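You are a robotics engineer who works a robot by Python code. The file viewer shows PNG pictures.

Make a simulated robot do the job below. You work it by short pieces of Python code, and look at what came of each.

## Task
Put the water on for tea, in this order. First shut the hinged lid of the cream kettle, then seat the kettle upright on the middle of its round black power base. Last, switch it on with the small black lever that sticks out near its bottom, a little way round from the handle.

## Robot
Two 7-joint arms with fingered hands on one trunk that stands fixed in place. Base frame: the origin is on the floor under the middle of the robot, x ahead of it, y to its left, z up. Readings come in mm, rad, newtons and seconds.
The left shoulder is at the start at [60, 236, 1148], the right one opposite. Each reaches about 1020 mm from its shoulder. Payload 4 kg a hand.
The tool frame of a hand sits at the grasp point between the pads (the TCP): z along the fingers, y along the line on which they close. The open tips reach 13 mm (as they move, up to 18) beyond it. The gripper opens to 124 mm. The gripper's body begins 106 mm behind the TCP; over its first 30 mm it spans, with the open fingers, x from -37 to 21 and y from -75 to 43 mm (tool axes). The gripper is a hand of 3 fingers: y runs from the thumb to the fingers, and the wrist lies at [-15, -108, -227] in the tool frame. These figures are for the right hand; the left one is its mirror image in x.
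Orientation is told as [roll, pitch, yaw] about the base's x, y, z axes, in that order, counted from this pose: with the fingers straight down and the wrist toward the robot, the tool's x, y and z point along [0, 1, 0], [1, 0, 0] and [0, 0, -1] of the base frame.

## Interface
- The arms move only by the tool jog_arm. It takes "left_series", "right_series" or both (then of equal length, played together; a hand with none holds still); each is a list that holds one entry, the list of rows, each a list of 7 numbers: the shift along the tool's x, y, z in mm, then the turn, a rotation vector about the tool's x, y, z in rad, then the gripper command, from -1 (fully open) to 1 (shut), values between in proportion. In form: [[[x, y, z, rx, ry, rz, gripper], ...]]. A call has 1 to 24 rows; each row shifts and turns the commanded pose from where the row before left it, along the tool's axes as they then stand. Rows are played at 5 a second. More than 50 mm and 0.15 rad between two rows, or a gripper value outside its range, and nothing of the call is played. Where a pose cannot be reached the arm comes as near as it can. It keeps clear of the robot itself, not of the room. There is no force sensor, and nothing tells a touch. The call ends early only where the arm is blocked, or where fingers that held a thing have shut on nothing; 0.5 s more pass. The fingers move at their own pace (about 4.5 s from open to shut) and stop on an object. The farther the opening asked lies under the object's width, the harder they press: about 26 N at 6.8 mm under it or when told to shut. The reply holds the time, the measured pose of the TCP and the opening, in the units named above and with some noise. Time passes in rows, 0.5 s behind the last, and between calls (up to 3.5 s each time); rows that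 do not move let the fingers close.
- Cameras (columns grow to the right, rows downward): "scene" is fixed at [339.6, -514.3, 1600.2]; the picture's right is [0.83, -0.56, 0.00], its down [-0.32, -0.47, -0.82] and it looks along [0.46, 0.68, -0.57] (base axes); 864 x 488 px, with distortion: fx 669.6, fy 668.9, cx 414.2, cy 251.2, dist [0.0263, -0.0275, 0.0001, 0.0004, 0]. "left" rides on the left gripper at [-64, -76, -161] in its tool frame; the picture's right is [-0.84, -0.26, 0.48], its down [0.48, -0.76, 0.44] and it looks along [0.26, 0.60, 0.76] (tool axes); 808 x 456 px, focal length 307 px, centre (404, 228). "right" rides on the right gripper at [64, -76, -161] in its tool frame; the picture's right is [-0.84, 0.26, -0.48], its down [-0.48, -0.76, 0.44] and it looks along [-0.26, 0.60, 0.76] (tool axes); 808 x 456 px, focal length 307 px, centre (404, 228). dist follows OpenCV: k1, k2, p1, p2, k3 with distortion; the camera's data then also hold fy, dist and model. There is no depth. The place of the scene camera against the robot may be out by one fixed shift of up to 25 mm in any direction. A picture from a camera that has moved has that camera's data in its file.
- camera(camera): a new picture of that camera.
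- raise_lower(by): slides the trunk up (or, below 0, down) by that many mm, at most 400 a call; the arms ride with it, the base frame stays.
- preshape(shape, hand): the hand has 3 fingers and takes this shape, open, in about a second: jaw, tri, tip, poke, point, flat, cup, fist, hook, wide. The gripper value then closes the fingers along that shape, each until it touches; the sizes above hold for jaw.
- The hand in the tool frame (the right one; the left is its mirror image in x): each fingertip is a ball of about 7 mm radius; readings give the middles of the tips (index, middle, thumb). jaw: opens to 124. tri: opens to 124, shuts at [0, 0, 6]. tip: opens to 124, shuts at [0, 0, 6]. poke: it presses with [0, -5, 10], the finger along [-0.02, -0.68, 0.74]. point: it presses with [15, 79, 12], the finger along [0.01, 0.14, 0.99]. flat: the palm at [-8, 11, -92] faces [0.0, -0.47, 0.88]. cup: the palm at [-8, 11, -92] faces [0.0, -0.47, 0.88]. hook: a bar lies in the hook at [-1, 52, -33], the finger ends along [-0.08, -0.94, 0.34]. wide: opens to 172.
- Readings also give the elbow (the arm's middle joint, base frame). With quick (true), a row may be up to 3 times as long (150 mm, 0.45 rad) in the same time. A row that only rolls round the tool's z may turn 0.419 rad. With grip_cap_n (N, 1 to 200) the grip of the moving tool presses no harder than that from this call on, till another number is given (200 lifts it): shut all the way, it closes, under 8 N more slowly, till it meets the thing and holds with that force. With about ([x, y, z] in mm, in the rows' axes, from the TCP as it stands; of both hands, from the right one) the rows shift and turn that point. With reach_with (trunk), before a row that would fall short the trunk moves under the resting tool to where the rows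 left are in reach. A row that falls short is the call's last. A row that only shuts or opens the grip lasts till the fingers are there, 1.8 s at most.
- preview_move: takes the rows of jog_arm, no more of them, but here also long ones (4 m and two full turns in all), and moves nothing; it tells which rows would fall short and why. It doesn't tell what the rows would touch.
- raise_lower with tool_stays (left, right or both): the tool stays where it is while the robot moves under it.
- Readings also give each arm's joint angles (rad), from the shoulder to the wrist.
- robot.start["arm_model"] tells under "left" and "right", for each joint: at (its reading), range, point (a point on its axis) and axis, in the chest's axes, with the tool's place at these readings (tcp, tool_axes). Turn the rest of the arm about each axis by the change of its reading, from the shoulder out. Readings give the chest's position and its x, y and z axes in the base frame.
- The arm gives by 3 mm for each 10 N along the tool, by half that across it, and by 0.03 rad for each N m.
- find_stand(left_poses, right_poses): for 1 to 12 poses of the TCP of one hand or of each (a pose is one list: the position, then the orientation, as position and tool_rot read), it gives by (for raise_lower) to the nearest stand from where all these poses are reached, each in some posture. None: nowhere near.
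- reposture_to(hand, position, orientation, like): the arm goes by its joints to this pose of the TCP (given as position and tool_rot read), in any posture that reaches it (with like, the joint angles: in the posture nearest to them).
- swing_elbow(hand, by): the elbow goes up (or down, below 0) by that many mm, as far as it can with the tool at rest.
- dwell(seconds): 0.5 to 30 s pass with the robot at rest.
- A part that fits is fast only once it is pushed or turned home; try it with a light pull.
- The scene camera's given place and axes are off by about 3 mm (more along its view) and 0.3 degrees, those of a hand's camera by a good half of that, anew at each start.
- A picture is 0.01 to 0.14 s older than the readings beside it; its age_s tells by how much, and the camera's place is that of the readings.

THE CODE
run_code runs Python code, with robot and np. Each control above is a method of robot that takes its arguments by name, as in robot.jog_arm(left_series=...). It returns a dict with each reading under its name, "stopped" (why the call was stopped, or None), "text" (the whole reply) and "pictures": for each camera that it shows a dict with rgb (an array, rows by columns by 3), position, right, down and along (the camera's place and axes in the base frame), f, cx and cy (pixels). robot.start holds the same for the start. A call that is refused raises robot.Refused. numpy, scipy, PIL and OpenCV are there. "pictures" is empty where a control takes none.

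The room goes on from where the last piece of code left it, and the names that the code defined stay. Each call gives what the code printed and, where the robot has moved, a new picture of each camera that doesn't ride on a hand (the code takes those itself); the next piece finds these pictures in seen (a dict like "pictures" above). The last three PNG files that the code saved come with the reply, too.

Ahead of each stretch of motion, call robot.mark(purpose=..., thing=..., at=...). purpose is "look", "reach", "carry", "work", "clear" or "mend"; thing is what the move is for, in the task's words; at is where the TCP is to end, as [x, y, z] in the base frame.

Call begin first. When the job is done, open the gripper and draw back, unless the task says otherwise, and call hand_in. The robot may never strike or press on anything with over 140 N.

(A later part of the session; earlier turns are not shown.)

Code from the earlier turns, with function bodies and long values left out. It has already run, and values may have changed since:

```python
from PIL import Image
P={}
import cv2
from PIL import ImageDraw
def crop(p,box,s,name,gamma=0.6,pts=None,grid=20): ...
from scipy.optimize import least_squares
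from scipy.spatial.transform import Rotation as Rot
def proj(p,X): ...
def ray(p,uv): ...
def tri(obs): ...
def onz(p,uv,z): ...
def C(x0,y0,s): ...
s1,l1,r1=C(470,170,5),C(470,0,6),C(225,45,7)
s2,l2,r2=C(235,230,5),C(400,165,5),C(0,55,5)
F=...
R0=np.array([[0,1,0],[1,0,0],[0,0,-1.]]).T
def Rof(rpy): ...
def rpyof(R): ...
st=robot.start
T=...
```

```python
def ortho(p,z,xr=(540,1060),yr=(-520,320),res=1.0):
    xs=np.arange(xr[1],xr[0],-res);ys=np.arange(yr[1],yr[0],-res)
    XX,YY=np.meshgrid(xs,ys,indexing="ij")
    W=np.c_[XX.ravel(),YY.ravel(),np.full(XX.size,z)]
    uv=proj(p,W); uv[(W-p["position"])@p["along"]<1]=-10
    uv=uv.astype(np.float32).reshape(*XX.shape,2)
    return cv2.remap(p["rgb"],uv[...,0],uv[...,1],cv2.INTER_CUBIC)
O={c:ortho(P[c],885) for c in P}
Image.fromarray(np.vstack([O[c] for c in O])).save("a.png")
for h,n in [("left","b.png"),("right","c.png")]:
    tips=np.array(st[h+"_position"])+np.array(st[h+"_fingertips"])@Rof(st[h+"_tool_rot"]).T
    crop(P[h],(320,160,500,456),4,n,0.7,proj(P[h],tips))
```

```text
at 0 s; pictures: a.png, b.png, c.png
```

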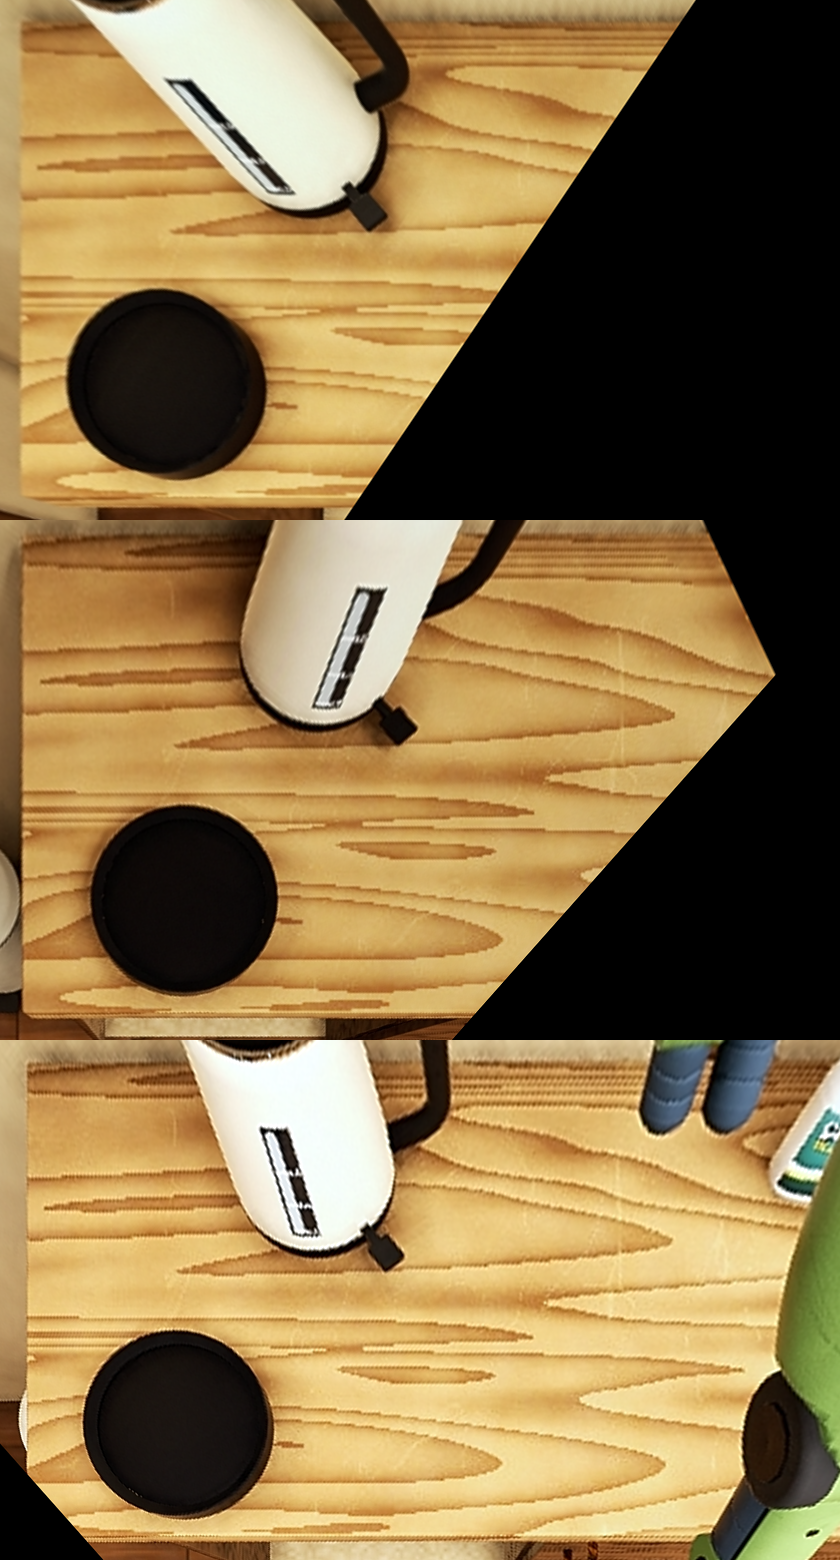

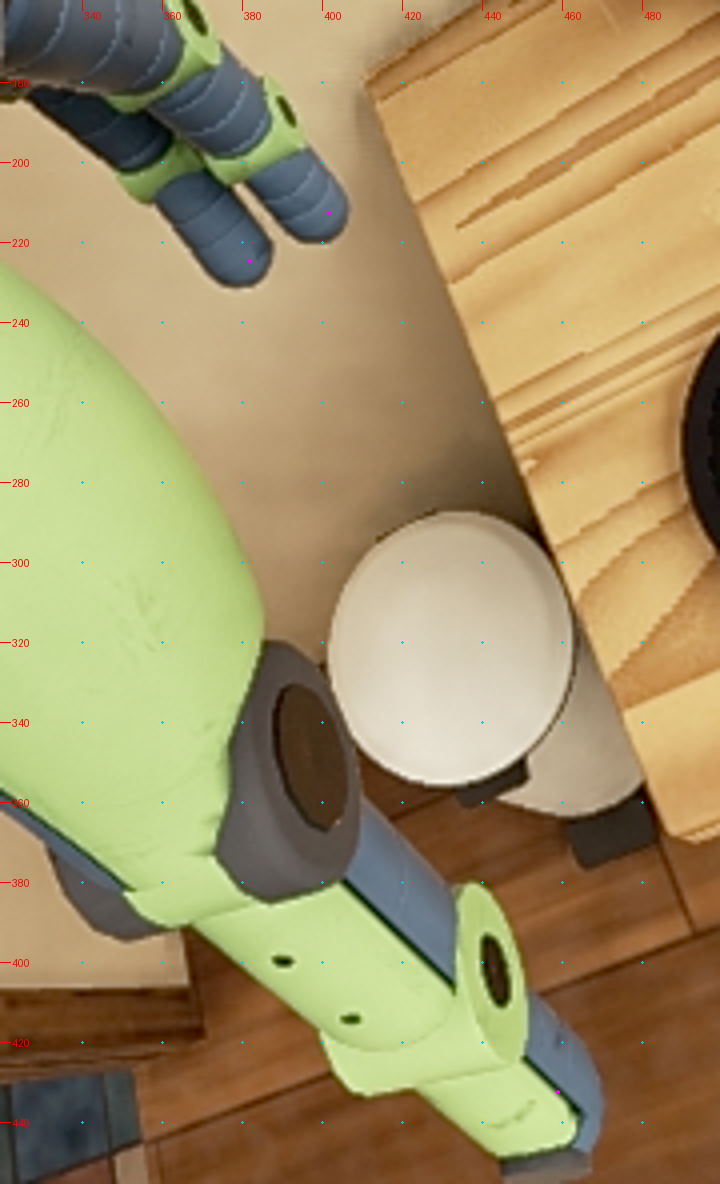

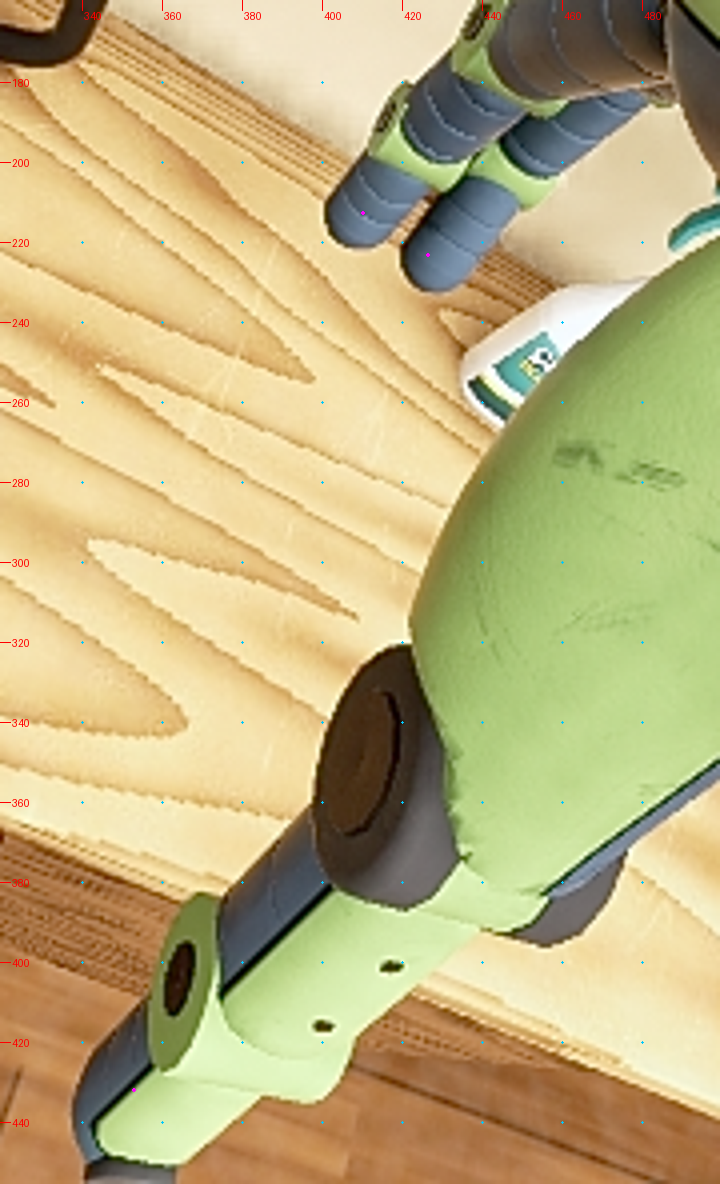

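```python
def hp(a):
    g=cv2.cvtColor(a,cv2.COLOR_RGB2GRAY).astype(np.float32)
    return cv2.GaussianBlur(g,(0,0),1.2)-cv2.GaussianBlur(g,(0,0),8)
def woodmask(a):
    a=a.astype(int); return (a[...,0]>120)&(a[...,0]-a[...,2]>55)
H={c:hp(O[c]) for c in O}; M={c:woodmask(O[c]) for c in O}
def match(ref,c,i,j,w=24,s=14):
    if M[c][i-w:i+w,j-w:j+w].mean()<.98 or M[ref][i-w:i+w,j-w:j+w].mean()<.98: return None
    r=cv2.matchTemplate(H[c][i-w-s:i+w+s,j-w-s:j+w+s],H[ref][i-w:i+w,j-w:j+w],cv2.TM_CCOEFF_NORMED)
    a,b=np.unravel_index(r.argmax(),r.shape)
    if r.max()<.85 or min(a,b)<4 or max(a,b)>2*s-4: return None
    if r[a,b]-max(r[a-1:a+2,b-4].max(),r[a-1:a+2,b+4].max())<0.025: return None
    da=.5*(r[a-1,b]-r[a+1,b])/(r[a-1,b]-2*r[a,b]+r[a+1,b]); db=.5*(r[a,b-1]-r[a,b+1])/(r[a,b-1]-2*r[a,b]+r[a,b+1])
    return (i+a+da-s,j+b+db-s)
TP=[]
for i in range(50,480,20):
    for j in range(50,800,20):
        ob={"right":(i,j)}
        for c in ["scene","left"]:
            m=match("right",c,i,j)
            if m: ob[c]=m
        if len(ob)>1: TP.append(((1060-i,320-j),{c:proj(P[c],[1060-m[0],320-m[1],885])[0] for c,m in ob.items()}))
print(len(TP),sum(len(t[1])==3 for t in TP))
def adj(p,v):
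    q=dict(p);R=Rot.from_rotvec(v[3:6]).as_matrix()
    q["position"]=p["position"]+v[:3]
    for k in ["right","down","along"]: q[k]=R@p[k]
    return q
tipobs=np.array([(448.0,216.5),(463.5,227),(280.8,284.5),(260.7,111.5),(254.8,107),(143.8,134.5)])
KF=["gTL","gTR","gBL","gBR","lev1","lev2"]
cams=["scene","left","right"]
tp_idx={c:[n for n,t in enumerate(TP) if c in t[1]] for c in cams}
tp_uv={c:np.array([TP[n][1][c] for n in tp_idx[c]]) for c in cams}
def res(x):
    Q={c:adj(P[c],x[6*n:6*n+6]) for n,c in enumerate(cams)}
    z=x[18];r=[x[0:3]/14,x[3:6]/.004,x[6:9]/1.8,x[9:12]/.003,x[12:15]/1.8,x[15:18]/.003]
    r.append((proj(Q["scene"],T)-tipobs).ravel()/1.5)
    X=np.c_[x[19:19+2*len(TP)].reshape(-1,2),np.full(len(TP),z)]
    K=x[19+2*len(TP):].reshape(-1,3)
    for c in cams:
        r.append((proj(Q[c],X[tp_idx[c]])-tp_uv[c]).ravel()/.4)
        r.append((proj(Q[c],K)-np.array([F[k][c] for k in KF])).ravel()/.5)
    return np.concatenate(r)
x0=np.r_[np.zeros(18),885,np.array([t[0] for t in TP],float).ravel(),np.array([tri([(P[c],F[k][c]) for c in cams])[0] for k in KF]).ravel()]
sol=least_squares(res,x0,loss="soft_l1",x_scale="jac")
x=sol.x
np.set_printoptions(precision=4); print(x[:18].reshape(3,6),x[18],np.std(sol.fun)); 
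cov=np.linalg.inv(sol.jac.T@sol.jac); print(np.sqrt(np.diag(cov))[:19]);np.set_printoptions(precision=1)
ADJ={c:x[6*n:6*n+6].copy() for n,c in enumerate(cams)}
Q={c:adj(P[c],ADJ[c]) for c in cams}; ZT=x[18]
for k,v in F.items(): print(k,tri([(Q[c],v[c]) for c in v]))
```

```text
296 125
[[ 5.3279 -8.4515 -0.8269  0.0026  0.002   0.0023]
 [ 1.2751 -0.4411 -2.6372  0.002   0.0038 -0.001 ]
 [ 0.5166 -0.3527  0.0393  0.0033 -0.001  -0.0014]] 883.0518598438193 0.30199161642601274
[1.5522 2.1364 1.7018 0.0012 0.0015 0.0018 1.0724 1.7069 1.3838 0.0014 0.0017 0.0018 1.0579 1.1775 1.2087 0.0015 0.0018 0.0018 2.616 ]
gTL (array([ 857.3,   17.5, 1026. ]), [[0.1, 0.1], [0.0, -0.0], [-0.1, -0.1]])
gTR (array([ 856.4,   -4.2, 1026.6]), [[0.0, 0.0], [-0.2, -0.2], [-0.1, 0.1]])
gBL (array([845.8,  19.6, 917.9]), [[0.1, -0.1], [-0.1, -0.1], [-0.1, 0.1]])
gBR (array([844.8,  -5.7, 918.8]), [[0.2, -0.2], [-0.0, 0.1], [-0.1, 0.1]])
lev1 (array([817.7, -66.4, 905.9]), [[-0.4, -0.5], [-0.5, 0.3], [0.7, 0.4]])
lev2 (array([834.2, -84.8, 905.1]), [[-0.2, -0.1], [-0.1, 0.2], [0.3, -0.1]])
spout (array([ 906.8,   82.4, 1078.1]), [[1.0, -1.1], [0.3, 0.3], [-0.6, 0.6]])
tcorner (array([1043.8,  299.2,  878.8]), [[-0.1, 0.6], [-0.6, -1.1], [-0.7, 0.6]])
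grain1 (array([894.9, 279.8, 884.4]), [[0.1, 0.0], [-0.1, -0.1], [-0.1, 0.0]])
grain2 (array([832.9, 146.7, 882.5]), [[0.2, -0.3], [0.1, 0.3], [0.1, 0.1]])
grain3 (array([656.8,  18.9, 883.2]), [[0.0, -0.0], [-0.3, -0.2], [-0.2, 0.3]])
grain4 (array([745.7, 290.5, 882. ]), [[-0.0, 0.3], [-0.0, -0.3], [-0.6, -0.1]])
at 0 s; pictures: none, as the robot has not moved
```

```python
from scipy.ndimage import map_coordinates
from scipy.spatial import ConvexHull, cKDTree
th=np.linspace(0,2*np.pi,721)[:-1]
def circ(cx,cy,r,z): return np.c_[cx+r*np.cos(th),cy+r*np.sin(th),np.full(len(th),z)]
def base_edge(p,c0,thr=None):
    g=p["rgb"][...,0].astype(float);pts=[]
    for a in np.linspace(0,2*np.pi,91)[:-1]:
        t=np.arange(10,160,.1);u=c0[0]+t*np.cos(a);v=c0[1]+t*np.sin(a)
        s=map_coordinates(g,[v,u],order=1);i=np.argmax(s>125)
        if i>0: pts.append((u[i],v[i]))
    return np.array(pts)
BE={c:base_edge(Q[c],proj(Q[c],[672,135,900])[0]) for c in cams}
def hulld(uv,pts):
    h=ConvexHull(uv);return (pts@h.equations[:,:2].T+h.equations[:,2]).max(1)
def rb(v):
    X=np.r_[circ(v[0],v[1],v[2],v[3]),circ(v[0],v[1],v[2],ZT)]
    return np.concatenate([hulld(proj(Q[c],X),BE[c]) for c in cams])
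s=least_squares(rb,[672,135,88,900],loss="soft_l1");print("base",s.x,s.fun.std());B=s.x
def fitc(obs,x0):
    def f(v): return np.concatenate([hulld(proj(p,circ(*v)),np.array(pts)) for p,pts in obs])
    s=least_squares(f,x0);return s.x,s.fun.std()
print("inner",fitc([(Q["scene"],[s2(*a) for a in [(312,665),(350,575),(440,513),(600,477),(740,507),(815,570),(838,640)]]),
 (Q["left"],[l2(*a) for a in [(487,520),(520,420),(620,335),(745,311),(860,338),(950,405),(1000,530),(535,665),(670,750)]]),
 (Q["right"],[r2(*a) for a in [(321,790),(360,695),(480,612),(640,582),(800,612),(900,675),(340,870)]])],[672,135,78,900]))
print("kbottom",fitc([(Q["scene"],[s1(*a) for a in [(80,945),(130,1011),(200,1064),(370,1102),(460,1087),(530,1049)]]),
 (Q["left"],[l1(*a) for a in [(260,1000),(320,1030),(400,1040),(500,1020),(600,965),(660,910)]]),
 (Q["right"],[r1(*a) for a in [(125,880),(170,938),(250,997),(330,1026),(400,1033),(500,1015)]])],[915,0,72,885]))
print("kwhite",fitc([(Q["scene"],[s1(*a) for a in [(80,920),(130,985),(200,1034),(370,1071),(460,1059),(530,1026)]]),
 (Q["left"],[l1(*a) for a in [(260,992),(320,1018),(400,1025),(500,1008),(600,954),(660,897)]]),
 (Q["right"],[r1(*a) for a in [(125,862),(170,918),(250,976),(330,1009),(400,1018),(500,1005)]])],[915,0,72,895]))
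print("krim",fitc([(Q["scene"],[s1(*a) for a in [(215,458),(290,505),(370,524),(450,527),(520,516),(400,290),(440,297)]]),
 (Q["left"],[l1(*a) for a in [(160,400),(250,305),(350,252),(450,234),(540,258),(585,320),(555,405),(480,478),(400,525)]]),
 (Q["right"],[r1(*a) for a in [(300,460),(380,527),(470,564),(560,573),(640,560),(440,246),(540,280),(620,340)]])],[915,0,60,1075]))
G={"hinge1":dict(scene=s1(550,510),right=r1(668,510)),
"hinge2":dict(scene=s1(622,462),left=l1(490,217)),
"lidnear":dict(scene=s1(487,190),right=r1(778,140)),
"lidfar":dict(scene=s1(686,72),right=r1(815,71)),
"knob":dict(scene=s1(671,257),right=r1(858,305)),
"htop":dict(scene=s1(568,547),right=r1(685,560)),
"hbot":dict(scene=s1(548,961),right=r1(620,868)),
}
for k,v in G.items(): print(k,tri([(Q[c],v[c]) for c in v]))
```

```text
base [673.3 138.8  90.2 903.5] 0.5647530749779567
inner (array([672.6, 138.1,  79.1, 898.5]), np.float64(0.27110068437861595))
kbottom (array([921.8,   4.5,  76.8, 885.2]), np.float64(0.45388761524154797))
kwhite (array([920.6,   4.7,  78.8, 899.3]), np.float64(0.3016532884076025))
krim (array([ 920.4,    3.8,   56.9, 1077.5]), np.float64(0.5104752235928172))
hinge1 (array([ 933.2,  -45.9, 1067.2]), [[0.6, -0.7], [-0.3, 0.5]])
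hinge2 (array([ 949.3,  -52.7, 1078.6]), [[-0.2, 0.4], [-0.2, -0.3]])
lidnear (array([ 892.8,  -47.7, 1195.9]), [[5.0, -11.2], [-3.4, 9.4]])
lidfar (array([ 969.9,  -34.7, 1183.2]), [[0.1, -0.2], [-0.0, 0.1]])
knob (array([ 931.2,  -70.8, 1160.5]), [[0.4, -0.7], [-0.2, 0.5]])
htop (array([ 929.4,  -55.8, 1060.7]), [[-0.3, 0.4], [0.2, -0.3]])
hbot (array([932.6, -72.2, 922.1]), [[0.3, -0.3], [-0.1, 0.2]])
at 0 s; pictures: none, as the robot has not moved
```

```python
KC=np.array([920.5,4.3,0]);AZ=np.radians(-80)
def kax(az): return np.array([np.cos(az),np.sin(az),0]),np.array([-np.sin(az),np.cos(az),0])
def onplane(p,uv,p0,n):
    d=ray(p,uv);return p["position"]+d*((p0-p["position"])@n)/(d@n)
cl={"scene":[s1(*a) for a in [(570,547),(640,573),(700,600),(745,655),(757,710),(745,790),(735,870),(722,960),(700,993),(660,998),(600,980),(550,960)]],
"right":[r1(*a) for a in [(700,560),(760,575),(820,602),(858,645),(865,690),(840,755),(812,820),(785,872),(750,892),(690,886),(630,872)]],
"left":[l1(*a) for a in [(610,255),(660,205),(705,175),(735,200),(743,280),(750,370),(753,460),(735,520),(700,560),(675,590)]]}
for az in [-83,-81,-80,-79,-77]:
    u,w=kax(np.radians(az));print(az)
    for c in cl:
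        X=np.array([onplane(Q[c],a,KC,w) for a in cl[c]]);print("  ",c,[(round((x-KC)@u),round(x[2])) for x in X])
u,w=kax(AZ)
for c,pp in [("scene",[s1(702,800),s1(786,810)]),("right",[r1(805,745),r1(872,775)]),("left",[l1(706,350),l1(790,345)])]:
    d0,d1=ray(Q[c],pp[0]),ray(Q[c],pp[1]);D=np.linalg.norm(KC+u*135+[0,0,990]-Q[c]["position"]);print(c,"width",np.linalg.norm(d0-d1)*D,d0@u,d0@w)
for zz in [1180,1185]:
    for a in [(487,190),(686,72)]:
        X=onz(Q["scene"],s1(*a),zz);print(zz,X,(X-KC)@u,(X-KC)@w)
# wall, shelf
for k,v in {"signBL":dict(scene=(644.5,137),right=(358,14)),}.items(): print(k,tri([(Q[c],v[c]) for c in v]))
crop(P["right"],(330,0,808,300),3,"a.png",0.6)
crop(P["scene"],(420,0,864,260),3,"b.png",0.6)
crop(P["left"],(0,0,400,200),3,"c.png",0.6)
```

```text
-83
   scene [(63, 1063), (84, 1067), (103, 1069), (118, 1060), (124, 1046), (126, 1020), (128, 993), (130, 962), (126, 947), (115, 936), (96, 929), (79, 925)]
   right [(64, 1064), (81, 1069), (98, 1071), (113, 1063), (120, 1048), (122, 1020), (124, 988), (125, 960), (118, 943), (100, 933), (81, 927)]
   left [(78, 1060), (93, 1064), (106, 1063), (115, 1049), (117, 1023), (119, 992), (120, 959), (113, 940), (101, 934), (92, 930)]
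-81
   scene [(61, 1061), (83, 1064), (101, 1066), (116, 1056), (122, 1042), (124, 1016), (126, 989), (128, 957), (124, 942), (113, 932), (94, 926), (78, 922)]
   right [(64, 1062), (81, 1067), (98, 1068), (113, 1059), (120, 1044), (123, 1015), (125, 983), (125, 955), (118, 939), (100, 929), (81, 923)]
   left [(80, 1058), (96, 1061), (109, 1059), (118, 1045), (120, 1019), (122, 987), (123, 954), (116, 936), (104, 930), (94, 926)]
-80
   scene [(61, 1060), (82, 1063), (100, 1064), (115, 1055), (121, 1040), (123, 1014), (125, 987), (127, 955), (123, 940), (112, 930), (93, 924), (77, 921)]
   right [(64, 1061), (81, 1065), (98, 1066), (113, 1057), (121, 1042), (123, 1013), (125, 981), (125, 953), (118, 936), (100, 927), (81, 921)]
   left [(81, 1057), (97, 1059), (111, 1057), (120, 1043), (122, 1017), (124, 985), (125, 951), (118, 933), (105, 928), (96, 923)]
-79
   scene [(60, 1060), (81, 1062), (99, 1063), (114, 1053), (120, 1038), (122, 1012), (124, 985), (126, 953), (122, 938), (111, 928), (92, 922), (76, 919)]
   right [(64, 1060), (81, 1064), (99, 1064), (113, 1056), (121, 1040), (124, 1011), (125, 979), (126, 950), (119, 934), (100, 925), (81, 920)]
   left [(83, 1055), (99, 1058), (113, 1055), (122, 1041), (124, 1014), (126, 982), (127, 948), (120, 930), (107, 926), (97, 921)]
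-77
   scene [(59, 1058), (80, 1060), (97, 1060), (112, 1050), (119, 1035), (120, 1008), (122, 981), (124, 949), (120, 934), (109, 924), (91, 919), (75, 917)]
   right [(65, 1058), (81, 1062), (99, 1061), (114, 1052), (122, 1036), (124, 1006), (126, 974), (126, 945), (119, 929), (101, 921), (81, 916)]
   left [(85, 1052), (102, 1054), (117, 1052), (126, 1037), (128, 1010), (131, 977), (131, 943), (124, 925), (110, 921), (100, 917)]
scene width 21.405304552364434 -0.3270709781366284 0.7005467529114024
right width 22.388495521846675 0.08087337543313047 0.6941026090863163
left width 21.63692173682338 0.5069223602892903 0.5889668755964569
1180 [ 889.9  -45.2 1180. ] 43.42680401622011 -38.708493025207666
1180 [ 974.1  -31.3 1180. ] 44.33607830537615 46.61984539952077
1185 [ 883.4  -50.9 1185. ] 47.90575816020202 -46.096198219427244
1185 [ 966.6  -37.1 1185. ] 48.80419157394749 38.21480814511835
signBL (array([1042.2,  -23.5, 1223.5]), [[-0.3, 0.8], [0.3, -0.7]])
at 0 s; pictures: a.png, b.png, c.png
```

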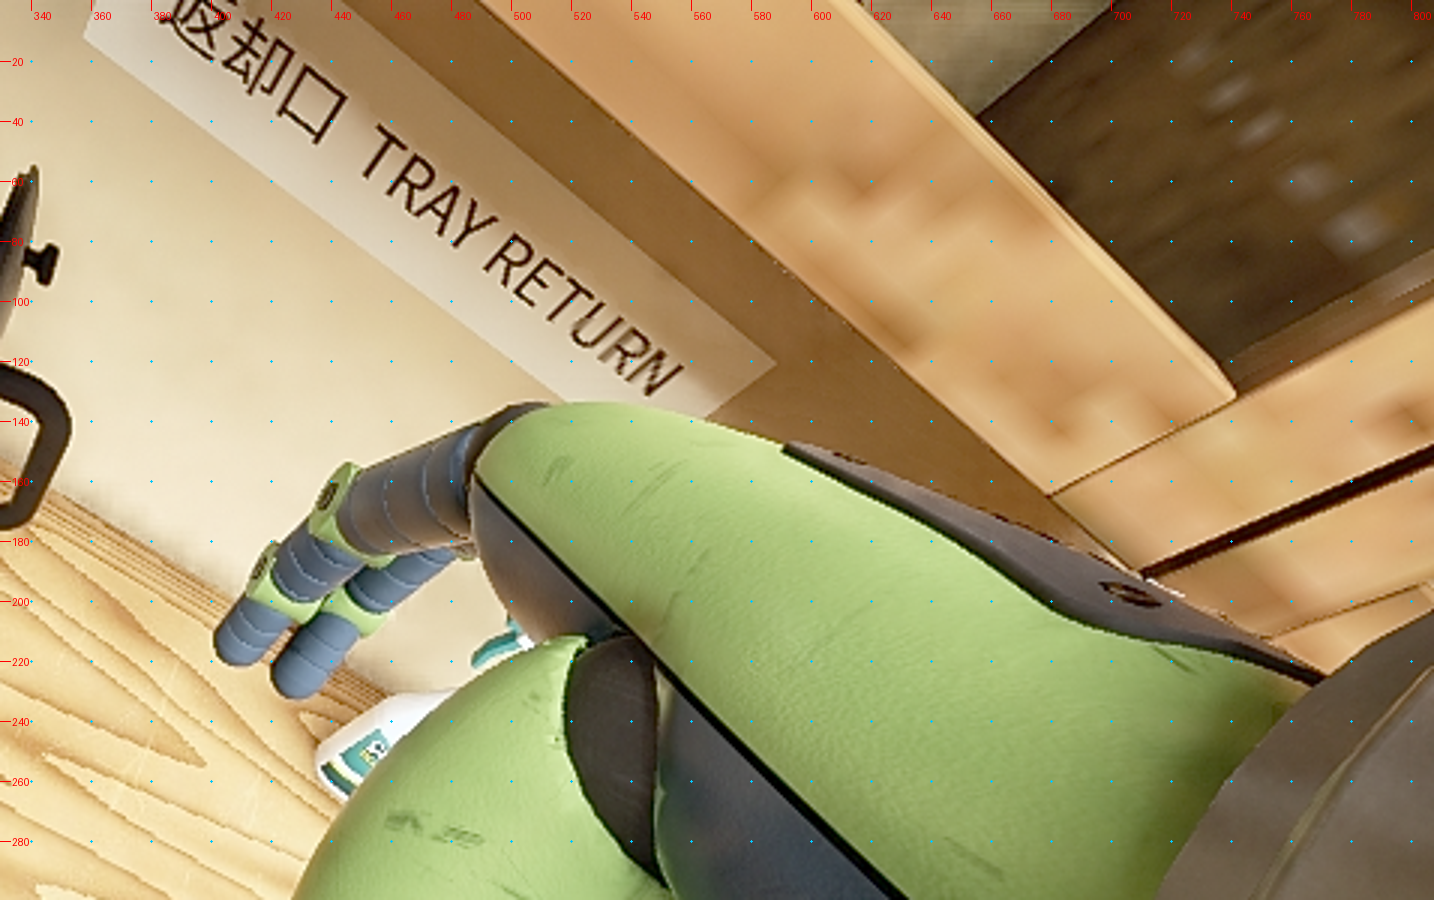

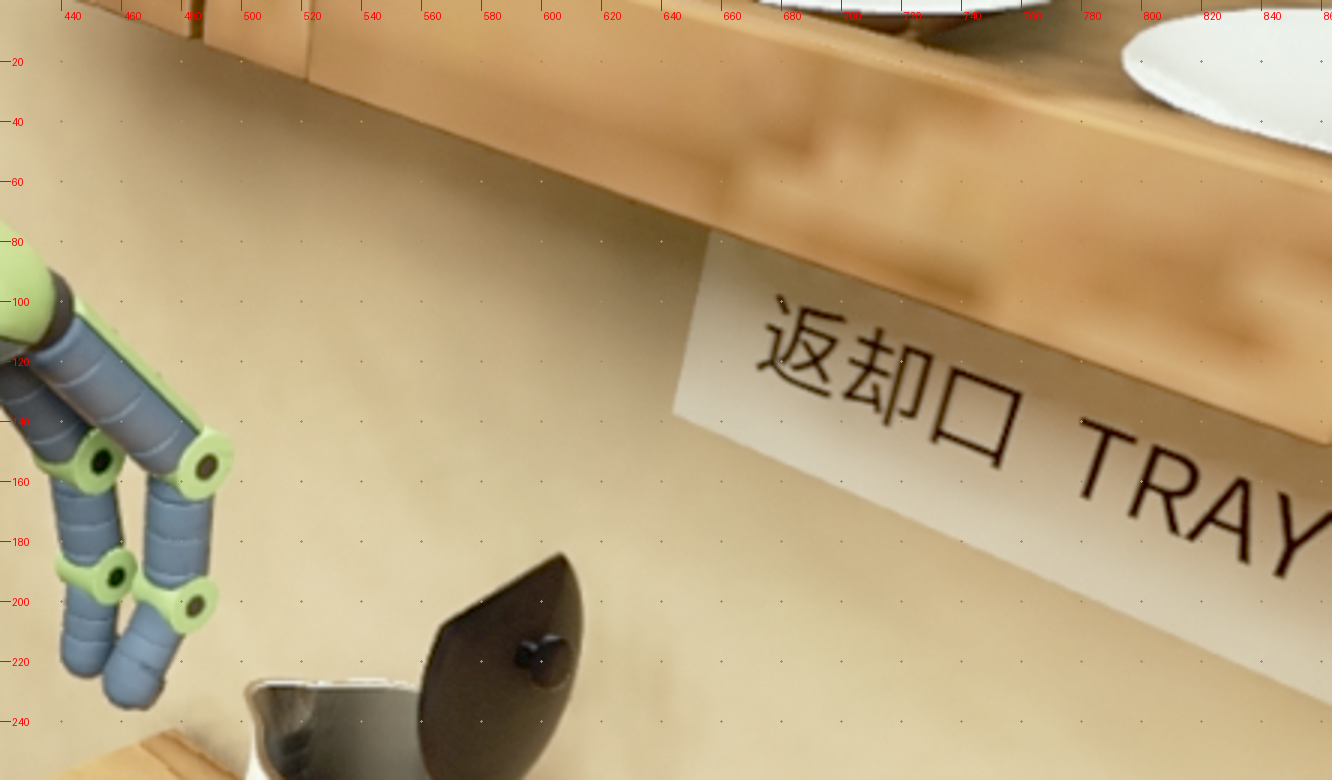

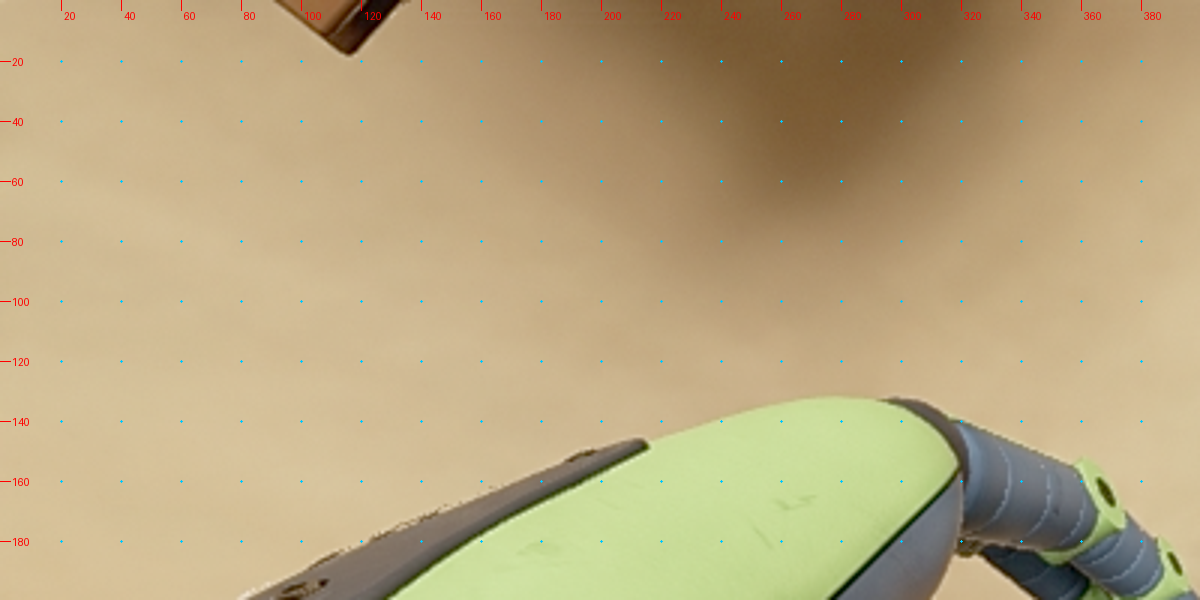

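```python
a_=C(330,0,3);b_=C(420,0,3);c_=C(0,0,3)
def line_xz(obs):
    A=[];b=[]
    for p,uv in obs:
        d=ray(p,uv);n=np.array([d[2],-d[0]]);n/=np.linalg.norm(n);A.append(n);b.append(n@p["position"][[0,2]])
    s=np.linalg.lstsq(np.array(A),np.array(b),rcond=None)[0];return s,np.array(A)@s-b
print(line_xz([(Q["scene"],b_(308,82)),(Q["scene"],b_(1320,441)),(Q["right"],a_(480,2)),(Q["right"],a_(1048,496))]))
print(line_xz([(Q["scene"],b_(308,82)),(Q["scene"],b_(1320,441)),(Q["right"],a_(480,2)),(Q["right"],a_(1048,496)),(Q["left"],c_(345,55))]))
print("bottle",onz(Q["right"],a_(318,775),ZT),onz(Q["right"],a_(345,797),ZT))
for xx in [920,950,980]: print(onplane(Q["right"],a_(473,660),np.array([xx,0,0]),np.array([1,0,0])))
print("table end",onz(Q["right"],(526,446),ZT))
AM=st["arm_model"]
def fk(h,q,chest=None,allp=False):
    m=AM[h];R=np.eye(3);t=np.zeros(3);pts=[]
    for i in range(7):
        p=np.array(m["point"][i]);a=np.array(m["axis"][i]);a/=np.linalg.norm(a)
        pts.append(R@p+t)
        Ri=Rot.from_rotvec(a*(q[i]-m["at"][i])).as_matrix()
        t=R@(p-Ri@p)+t;R=R@Ri
    ch=np.array(st["chest position"] if chest is None else chest)
    out=(R@np.array(m["tcp"])+t+ch,R@np.array(m["tool_axes"]).T)
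    return out+(np.array(pts)+ch,) if allp else out
print(fk("right",st["right_joint angles"],allp=True))
import inspect
print([m for m in dir(robot) if not m.startswith("_")])
```

```text
(array([ 720.6, 1442.1]), array([-0.1,  0.1, -0.1,  0.1]))
(array([ 736.2, 1436.7]), array([-1.1, -0.9,  1.5,  1.7, -1.3]))
bottle [ 909.8 -455.5  883.1] [ 903.1 -487.1  883.1]
[ 920.  -451.7 1088.9]
[ 950.  -472.2 1061.9]
[ 980.  -492.7 1034.8]
table end [ 567.  -794.6  883.1]
(array([ 529.1, -200.9, 1346.5]), array([[ 0.,  1., -0.],
       [ 1., -0., -0.],
       [-0., -0., -1.]]), array([[  59.6, -177.7,  985.8],
       [  59.4, -236.8, 1147.4],
       [  55.3, -279.1, 1258.9],
       [  81.8, -363.1, 1525.8],
       [ 193.5, -323.7, 1566.4],
       [ 421.7, -215.7, 1573.3],
       [ 463.7, -215.7, 1517.3]]))
['Refused', 'start']
at 0 s; pictures: none, as the robot has not moved
```

```python
s3=C(120,60,4);r3=C(320,160,4)
Rr=Rof(st["right_tool_rot"]);pr=np.array(st["right_position"])
def tl(X): return (X-pr)@Rr
for n,uv,xx in [("mPIP",(1475,381),-27),("mDIP",(1460,567),-22),("iPIP",(1334,373),-3),("iDIP",(1355,528),-2),("tMCP",(787,505),-14),("tIP",(714,754),-11),("mMCP",(1245,180),-20),("tbase",(815,200),0)]:
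    print(n,tl(onplane(Q["scene"],s3(*uv),pr+Rr[:,0]*xx,Rr[:,0])))
for n,uv,xx in [("iDIP",(386,115),15),("iPIP",(475,15),14),("tMCP",(362,762),14),("tIP",(179,977),11)]:
    print(n,tl(onplane(Q["right"],r3(*uv),pr+Rr[:,0]*xx,Rr[:,0])))
G={"root":dict(scene=s1(295,1043),right=r1(431,1001)),
"p1":dict(scene=s1(244,1085),right=r1(408,1055),left=l1(737,876)),
"p2":dict(scene=s1(329,1094),right=r1(485,1051),left=l1(765,815)),
"t1":dict(scene=s1(229,1153),left=l1(845,884),right=r1(421,1126)),
"t2":dict(scene=s1(318,1168),left=l1(868,820),right=r1(504,1122)),
"stem":dict(scene=s1(622,238),right=r1(792,283)),}
for k,v in G.items():
    X,e=tri([(Q[c],v[c]) for c in v]);d=X-KC;print(k,X,e,round(np.hypot(*d[:2]),1),round(np.degrees(np.arctan2(d[1],d[0])),1))
# profile from silhouettes
def sil(p,uv,c=KC):
    d=ray(p,uv);t=((c-p["position"])[:2]@d[:2])/(d[:2]@d[:2]);X=p["position"]+t*d;return round(np.linalg.norm((X-c)[:2]),1),round(X[2])
print([sil(Q["scene"],s1(*a)) for a in [(170,400),(145,510),(120,630),(95,750),(73,860)]],[sil(Q["scene"],s1(*a)) for a in [(610,620),(607,720),(603,820),(597,910)]])
print([sil(Q["left"],l1(*a)) for a in [(146,640),(160,720),(178,820),(195,900)]],[sil(Q["left"],l1(*a)) for a in [(600,370),(640,490),(680,650),(697,740)]])
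print([sil(Q["right"],r1(*a)) for a in [(200,385),(175,480),(123,660),(102,760)]],[sil(Q["right"],r1(*a)) for a in [(675,620),(655,730),(635,820)]])
```

```text
mPIP [-27.   71.7 -59.1]
mDIP [-22.   75.5 -20.8]
iPIP [ -3.   61.5 -53.6]
iDIP [ -2.   68.1 -21.5]
tMCP [-14.  -44.6 -66.5]
tIP [-11.  -59.  -27.2]
mMCP [ -20.    30.7 -100.3]
tbase [   0.   -29.4 -104.3]
iDIP [ 15.   76.3 -13.7]
iPIP [ 14.   81.9 -38. ]
tMCP [ 14.  -43.5 -62.3]
tIP [ 11.  -59.5 -27.8]
root [860.9 -45.8 906.8] [[-0.2, 0.2], [0.1, -0.1]] 77.8 -139.9
p1 [839.7 -49.  905.3] [[0.1, 0.0], [-0.1, -0.0], [0.0, -0.0]] 96.8 -146.6
p2 [854.3 -66.7 906.9] [[-0.4, 0.9], [-0.2, -0.4], [-0.0, -0.5]] 97.1 -133.0
t1 [817.7 -66.  907.4] [[-0.6, -0.5], [-0.7, 0.1], [0.6, 0.6]] 124.6 -145.6
t2 [834.1 -84.3 906.6] [[-0.4, 0.2], [-0.3, -0.1], [0.2, 0.1]] 123.8 -134.3
stem [ 931.2  -54.6 1156.5] [[-0.1, 0.2], [0.1, -0.2]] 59.9 -79.7
[(np.float64(60.0), 1072), (np.float64(64.3), 1034), (np.float64(68.6), 990), (np.float64(73.1), 944), (np.float64(77.2), 900)] [(np.float64(67.4), 1018), (np.float64(71.6), 983), (np.float64(75.7), 947), (np.float64(78.8), 913)]
[(np.float64(66.6), 1030), (np.float64(70.5), 999), (np.float64(75.9), 955), (np.float64(79.8), 916)] [(np.float64(59.7), 1062), (np.float64(66.8), 1021), (np.float64(74.2), 959), (np.float64(77.5), 920)]
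[(np.float64(66.1), 1056), (np.float64(68.9), 1021), (np.float64(76.0), 946), (np.float64(78.5), 898)] [(np.float64(64.2), 1036), (np.float64(70.9), 992), (np.float64(75.9), 950)]
at 0 s; pictures: none, as the robot has not moved
```

```python
from scipy.spatial.transform import Slerp
Z=np.array([0,0,1.])
def Rk(az,pitch,roll=0): return Rof([np.radians(roll),-np.radians(pitch),np.radians(az)])
CMD={"p":np.array(st["right_position"],float),"R":Rof([0,0,0]),"g":-1.0}
def mkrows(poses,p=None,R=None):
    p=CMD["p"] if p is None else p;R=CMD["R"] if R is None else R;rows=[]
    for q,S,g in poses:
        rows.append([float(v) for v in np.r_[R.T@(q-p),Rot.from_matrix(R.T@S).as_rotvec(),g]]);p,R=q,S
    return rows
def go(poses,**kw):
    global LAST
    rows=mkrows(poses)
    r=robot.jog_arm(right_series=[rows],**kw);LAST=r
    CMD.update(p=np.array(poses[-1][0],float),R=poses[-1][1],g=poses[-1][2])
    show(r);return r
def show(r):
    print("stopped",r["stopped"],"t",r["time"]);print("cmd",CMD["p"],np.round(rpyof(CMD["R"]),3).tolist())
    for k in ["right_position","right_tool_rot","right_width","right_fingertips","right_joint angles","right_elbow","chest position","left_position"]: print(k,r.get(k))
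def bez(pts,t):
    pts=[np.array(a,float) for a in pts]
    while len(pts)>1: pts=[a*(1-t)+b*t for a,b in zip(pts[:-1],pts[1:])]
    return pts[0]
def ease(t): return .5-.5*np.cos(np.pi*t)
def path(ctrl,R1,g1,n,p0=None,Ra=None,g0=None,e=ease):
    p0=CMD["p"] if p0 is None else p0;Ra=CMD["R"] if Ra is None else Ra;g0=CMD["g"] if g0 is None else g0
    sl=Slerp([0,1],Rot.from_matrix([Ra,R1]))
    return [(bez([p0]+list(ctrl),e(t)),sl(e(t)).as_matrix(),g0+(g1-g0)*e(t)) for t in np.arange(1,n+1)/n]
RG=Rk(15,18);print(RG.round(2).tolist())
u,w=kax(AZ);ft=np.array([0,86,-6.])
plan=[KC+u*105+w*28+Z*1168-RG@ft,KC-u*15+w*28+Z*1092-RG@ft,KC+Z*1035,KC+Z*1075,np.array([673,138,1075.]),np.array([673,138,1050.]),np.array([673,138,1150.]),np.array([587,66,920.])]
print(robot.preview_move(right_series=[mkrows([(q,RG,-1) for q in plan])])["text"])
```

```text
[[-0.26, 0.92, 0.3], [0.97, 0.25, 0.08], [0.0, 0.31, -0.95]]
every row is in reach
right fingertips at the last pose, as now bent (base frame): [[649.0, 90.0, 937.0], [653.0, 74.0, 937.0], [523.0, 48.0, 897.0]]
at 0 s; pictures: scene
```

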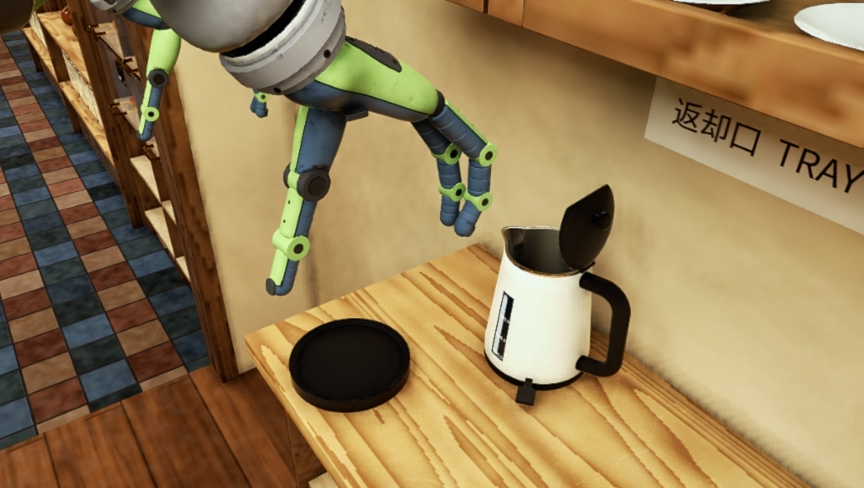

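```python
robot.mark(purpose="reach",thing="hinged lid of the cream kettle",at=[float(v) for v in plan[0]])
r=robot.preshape(shape="wide",hand="right");show(r);LAST=r
def pic(c):
    r=robot.camera(camera=c);p=r["pictures"][c]
    if c=="scene": return adj(p,ADJ[c])
    M0=np.c_[P[c]["right"],P[c]["down"],P[c]["along"]];M1=np.c_[p["right"],p["down"],p["along"]];D=M1@M0.T
    q=adj(p,np.r_[D@ADJ[c][:3],D@ADJ[c][3:]]);q["raw"]=p;return q
W0={c:pic(c) for c in ["scene","right"]};RW0=r
def tipsof(r,h="right"): return np.array(r[h+"_position"])+np.array(r[h+"_fingertips"])@Rof(r[h+"_tool_rot"]).T
crop(W0["scene"],(180,0,560,330),4,"a.png",0.7,proj(W0["scene"],tipsof(r)))
crop(W0["right"],(0,0,808,456),2,"b.png",0.7,proj(W0["right"],tipsof(r)),grid=0)
```

```text
stopped None t 0.9
cmd [ 531.  -198.2 1346.3] [0.0, 0.0, 0.0]
right_position [531.1, -198.4, 1346.4]
right_tool_rot [0.0, 0.002, -0.001]
right_width 170.0
right_fingertips [[7.9, 93.2, -12.5], [-8.6, 91.7, -10.7], [0.0, -92.2, -13.5]]
right_joint angles [-0.382, -0.035, 0.045, 1.726, -0.621, 1.023, 0.525]
right_elbow [81.2, -361.5, 1522.1]
chest position [0.6, -1.1, 1147.1]
left_position [553.3, 233.1, 1277.2]
at 1 s; pictures: scene, a.png, b.png
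```

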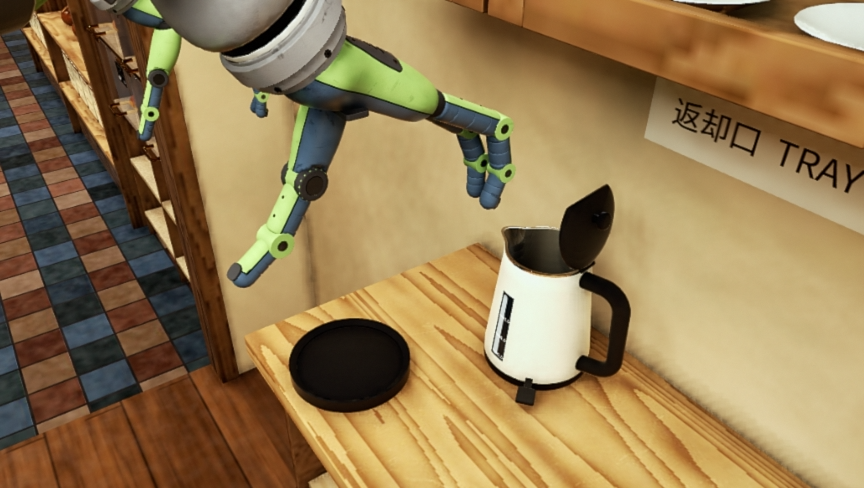

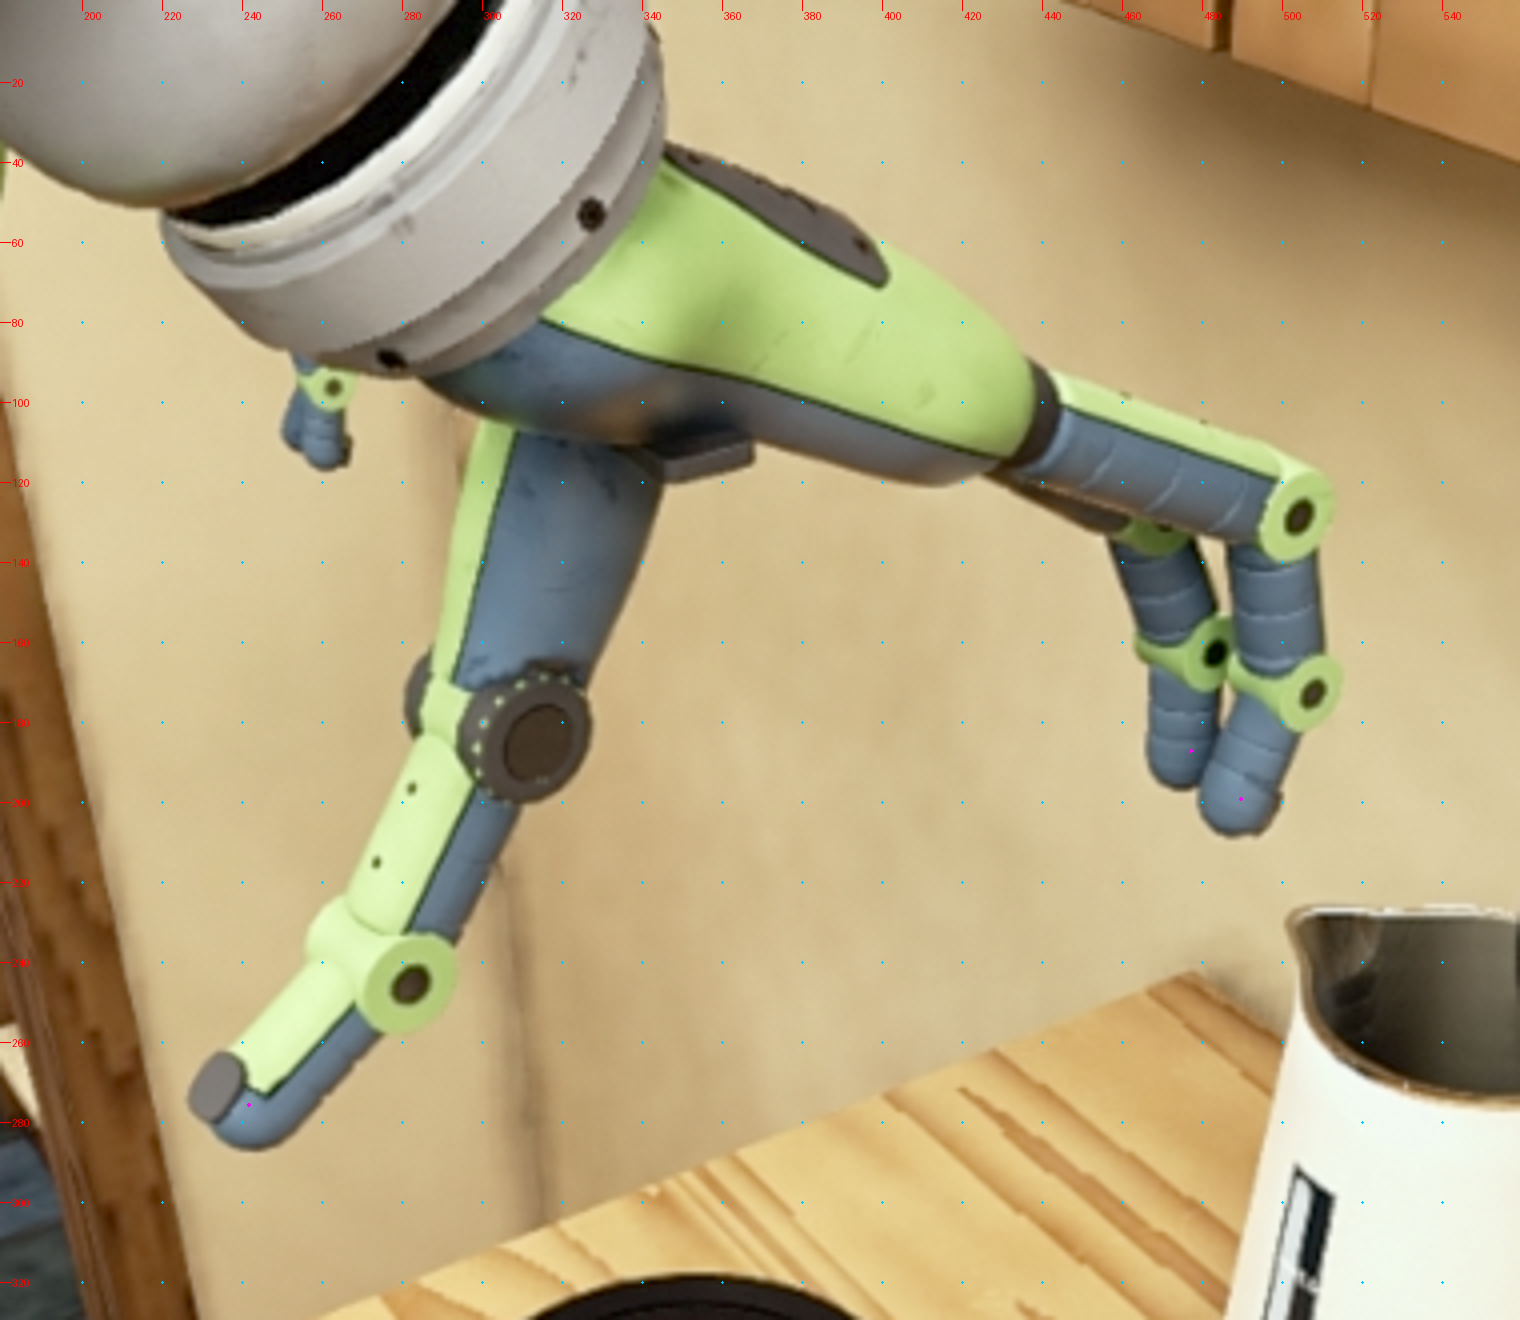

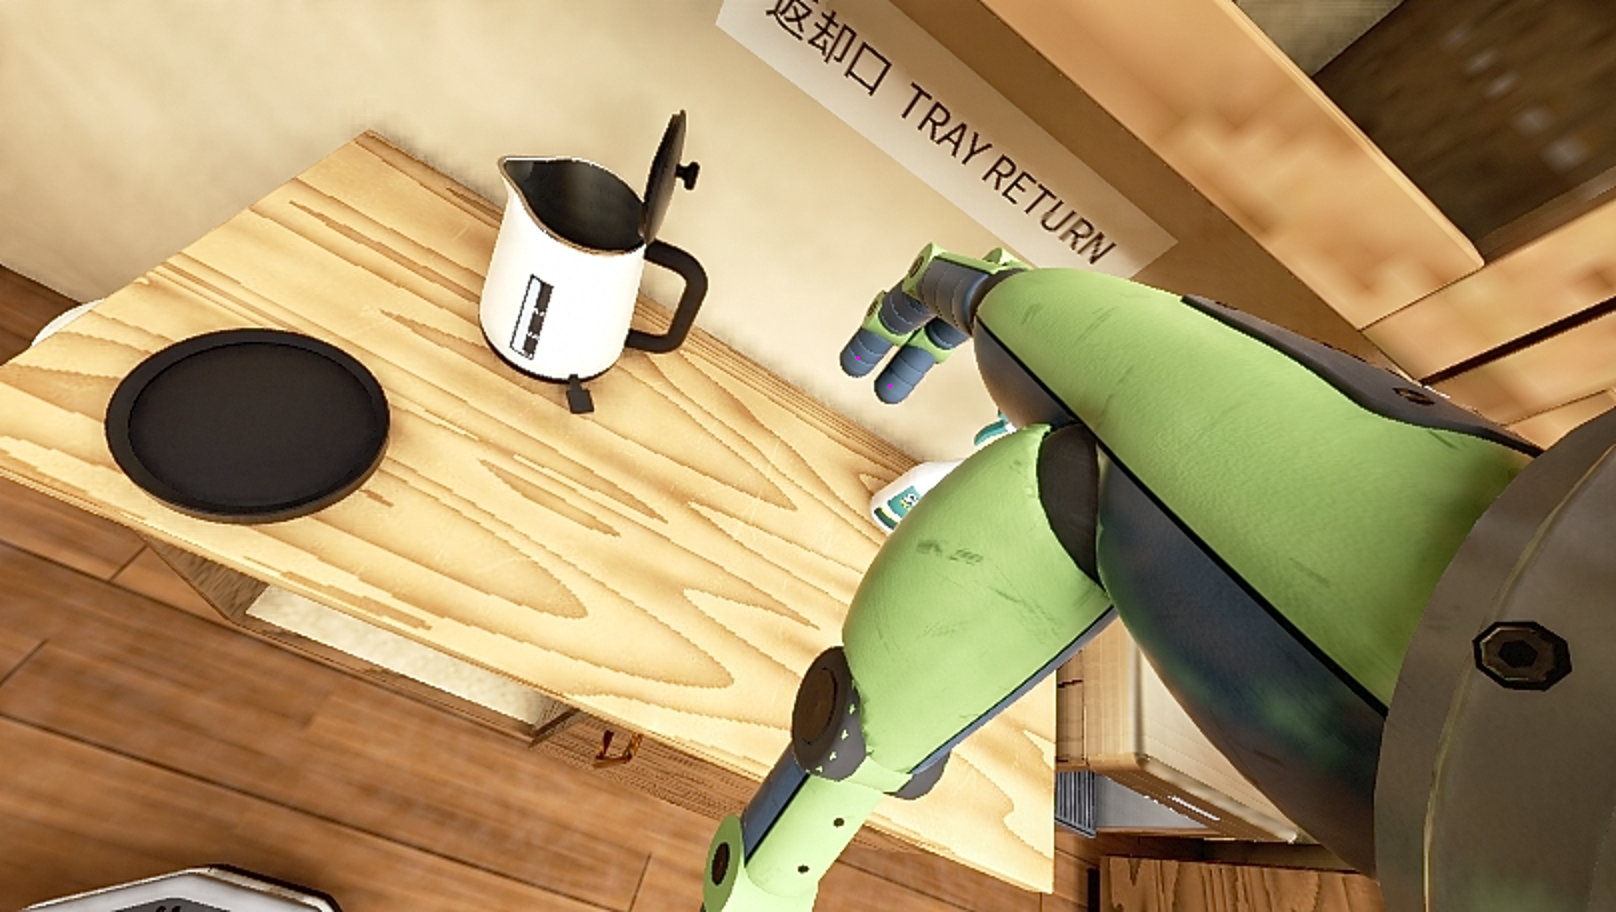

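```python
s4=C(180,0,4);r4=C(0,0,2)
for n,uv,xx in [("mPIP",(1298,517),-22),("mDIP",(1313,692),-20),("iDIP",(1215,652),-2),("tMCP",(538,742),-14),("tIP",(410,985),-11),("mMCP",(985,400),-16),("tmeta",(570,450),0)]:
    print(n,tl(onplane(W0["scene"],s4(*uv),pr+Rr[:,0]*xx,Rr[:,0])))
for n,uv,xx in [("iDIP",(873,305),17),("iPIP",(918,265),16),("tMCP",(814,706),14),("tIP",(719,862),11),("iMCP",(1010,305),6)]:
    print(n,tl(onplane(W0["right"],r4(*uv),pr+Rr[:,0]*xx,Rr[:,0])))
def wid(a,b,X): return np.linalg.norm(ray(W0["scene"],s4(*a))-ray(W0["scene"],s4(*b)))*np.linalg.norm(pr+Rr@np.array(X)-W0["scene"]["position"])
print("thumb prox",wid((378,815),(487,872),(0,-55,-47)),"dist",wid((268,1020),(340,1088),(0,-78,-22)),"meta",wid((462,520),(640,560),(0,-35,-90)),"fing prox",wid((1170,405),(1140,508),(-15,60,-75)),"mid",wid((1228,600),(1322,595),(-12,88,-48)))
print(tl(tri([(W0["scene"],s4(1150,515)),(W0["right"],r4(935,268))])[0]),tl(tri([(W0["scene"],s4(1183,642)),(W0["right"],r4(890,314))])[0]))
```

```text
mPIP [-22.   88.  -71.2]
mDIP [-20.   96.5 -35.8]
iDIP [ -2.   89.3 -38. ]
tMCP [-14.  -46.  -67.4]
tIP [-11.  -68.7 -32.5]
mMCP [ -16.    29.9 -102.2]
tmeta [   0.   -30.3 -103. ]
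iDIP [ 17.   92.9 -36.3]
iPIP [ 16.   88.7 -60.7]
tMCP [ 14.  -44.1 -60.7]
tIP [ 11.  -68.6 -31.3]
iMCP [  6.   45.7 -92.1]
thumb prox 17.915996631524948 dist 14.644024823338425 meta 25.66520199293669 fing prox 16.525931115020594 mid 15.812139406896227
[ 11.8  85.6 -62.1] [ 10.2  92.9 -35.3]
at 1 s; pictures: none, as the robot has not moved
```

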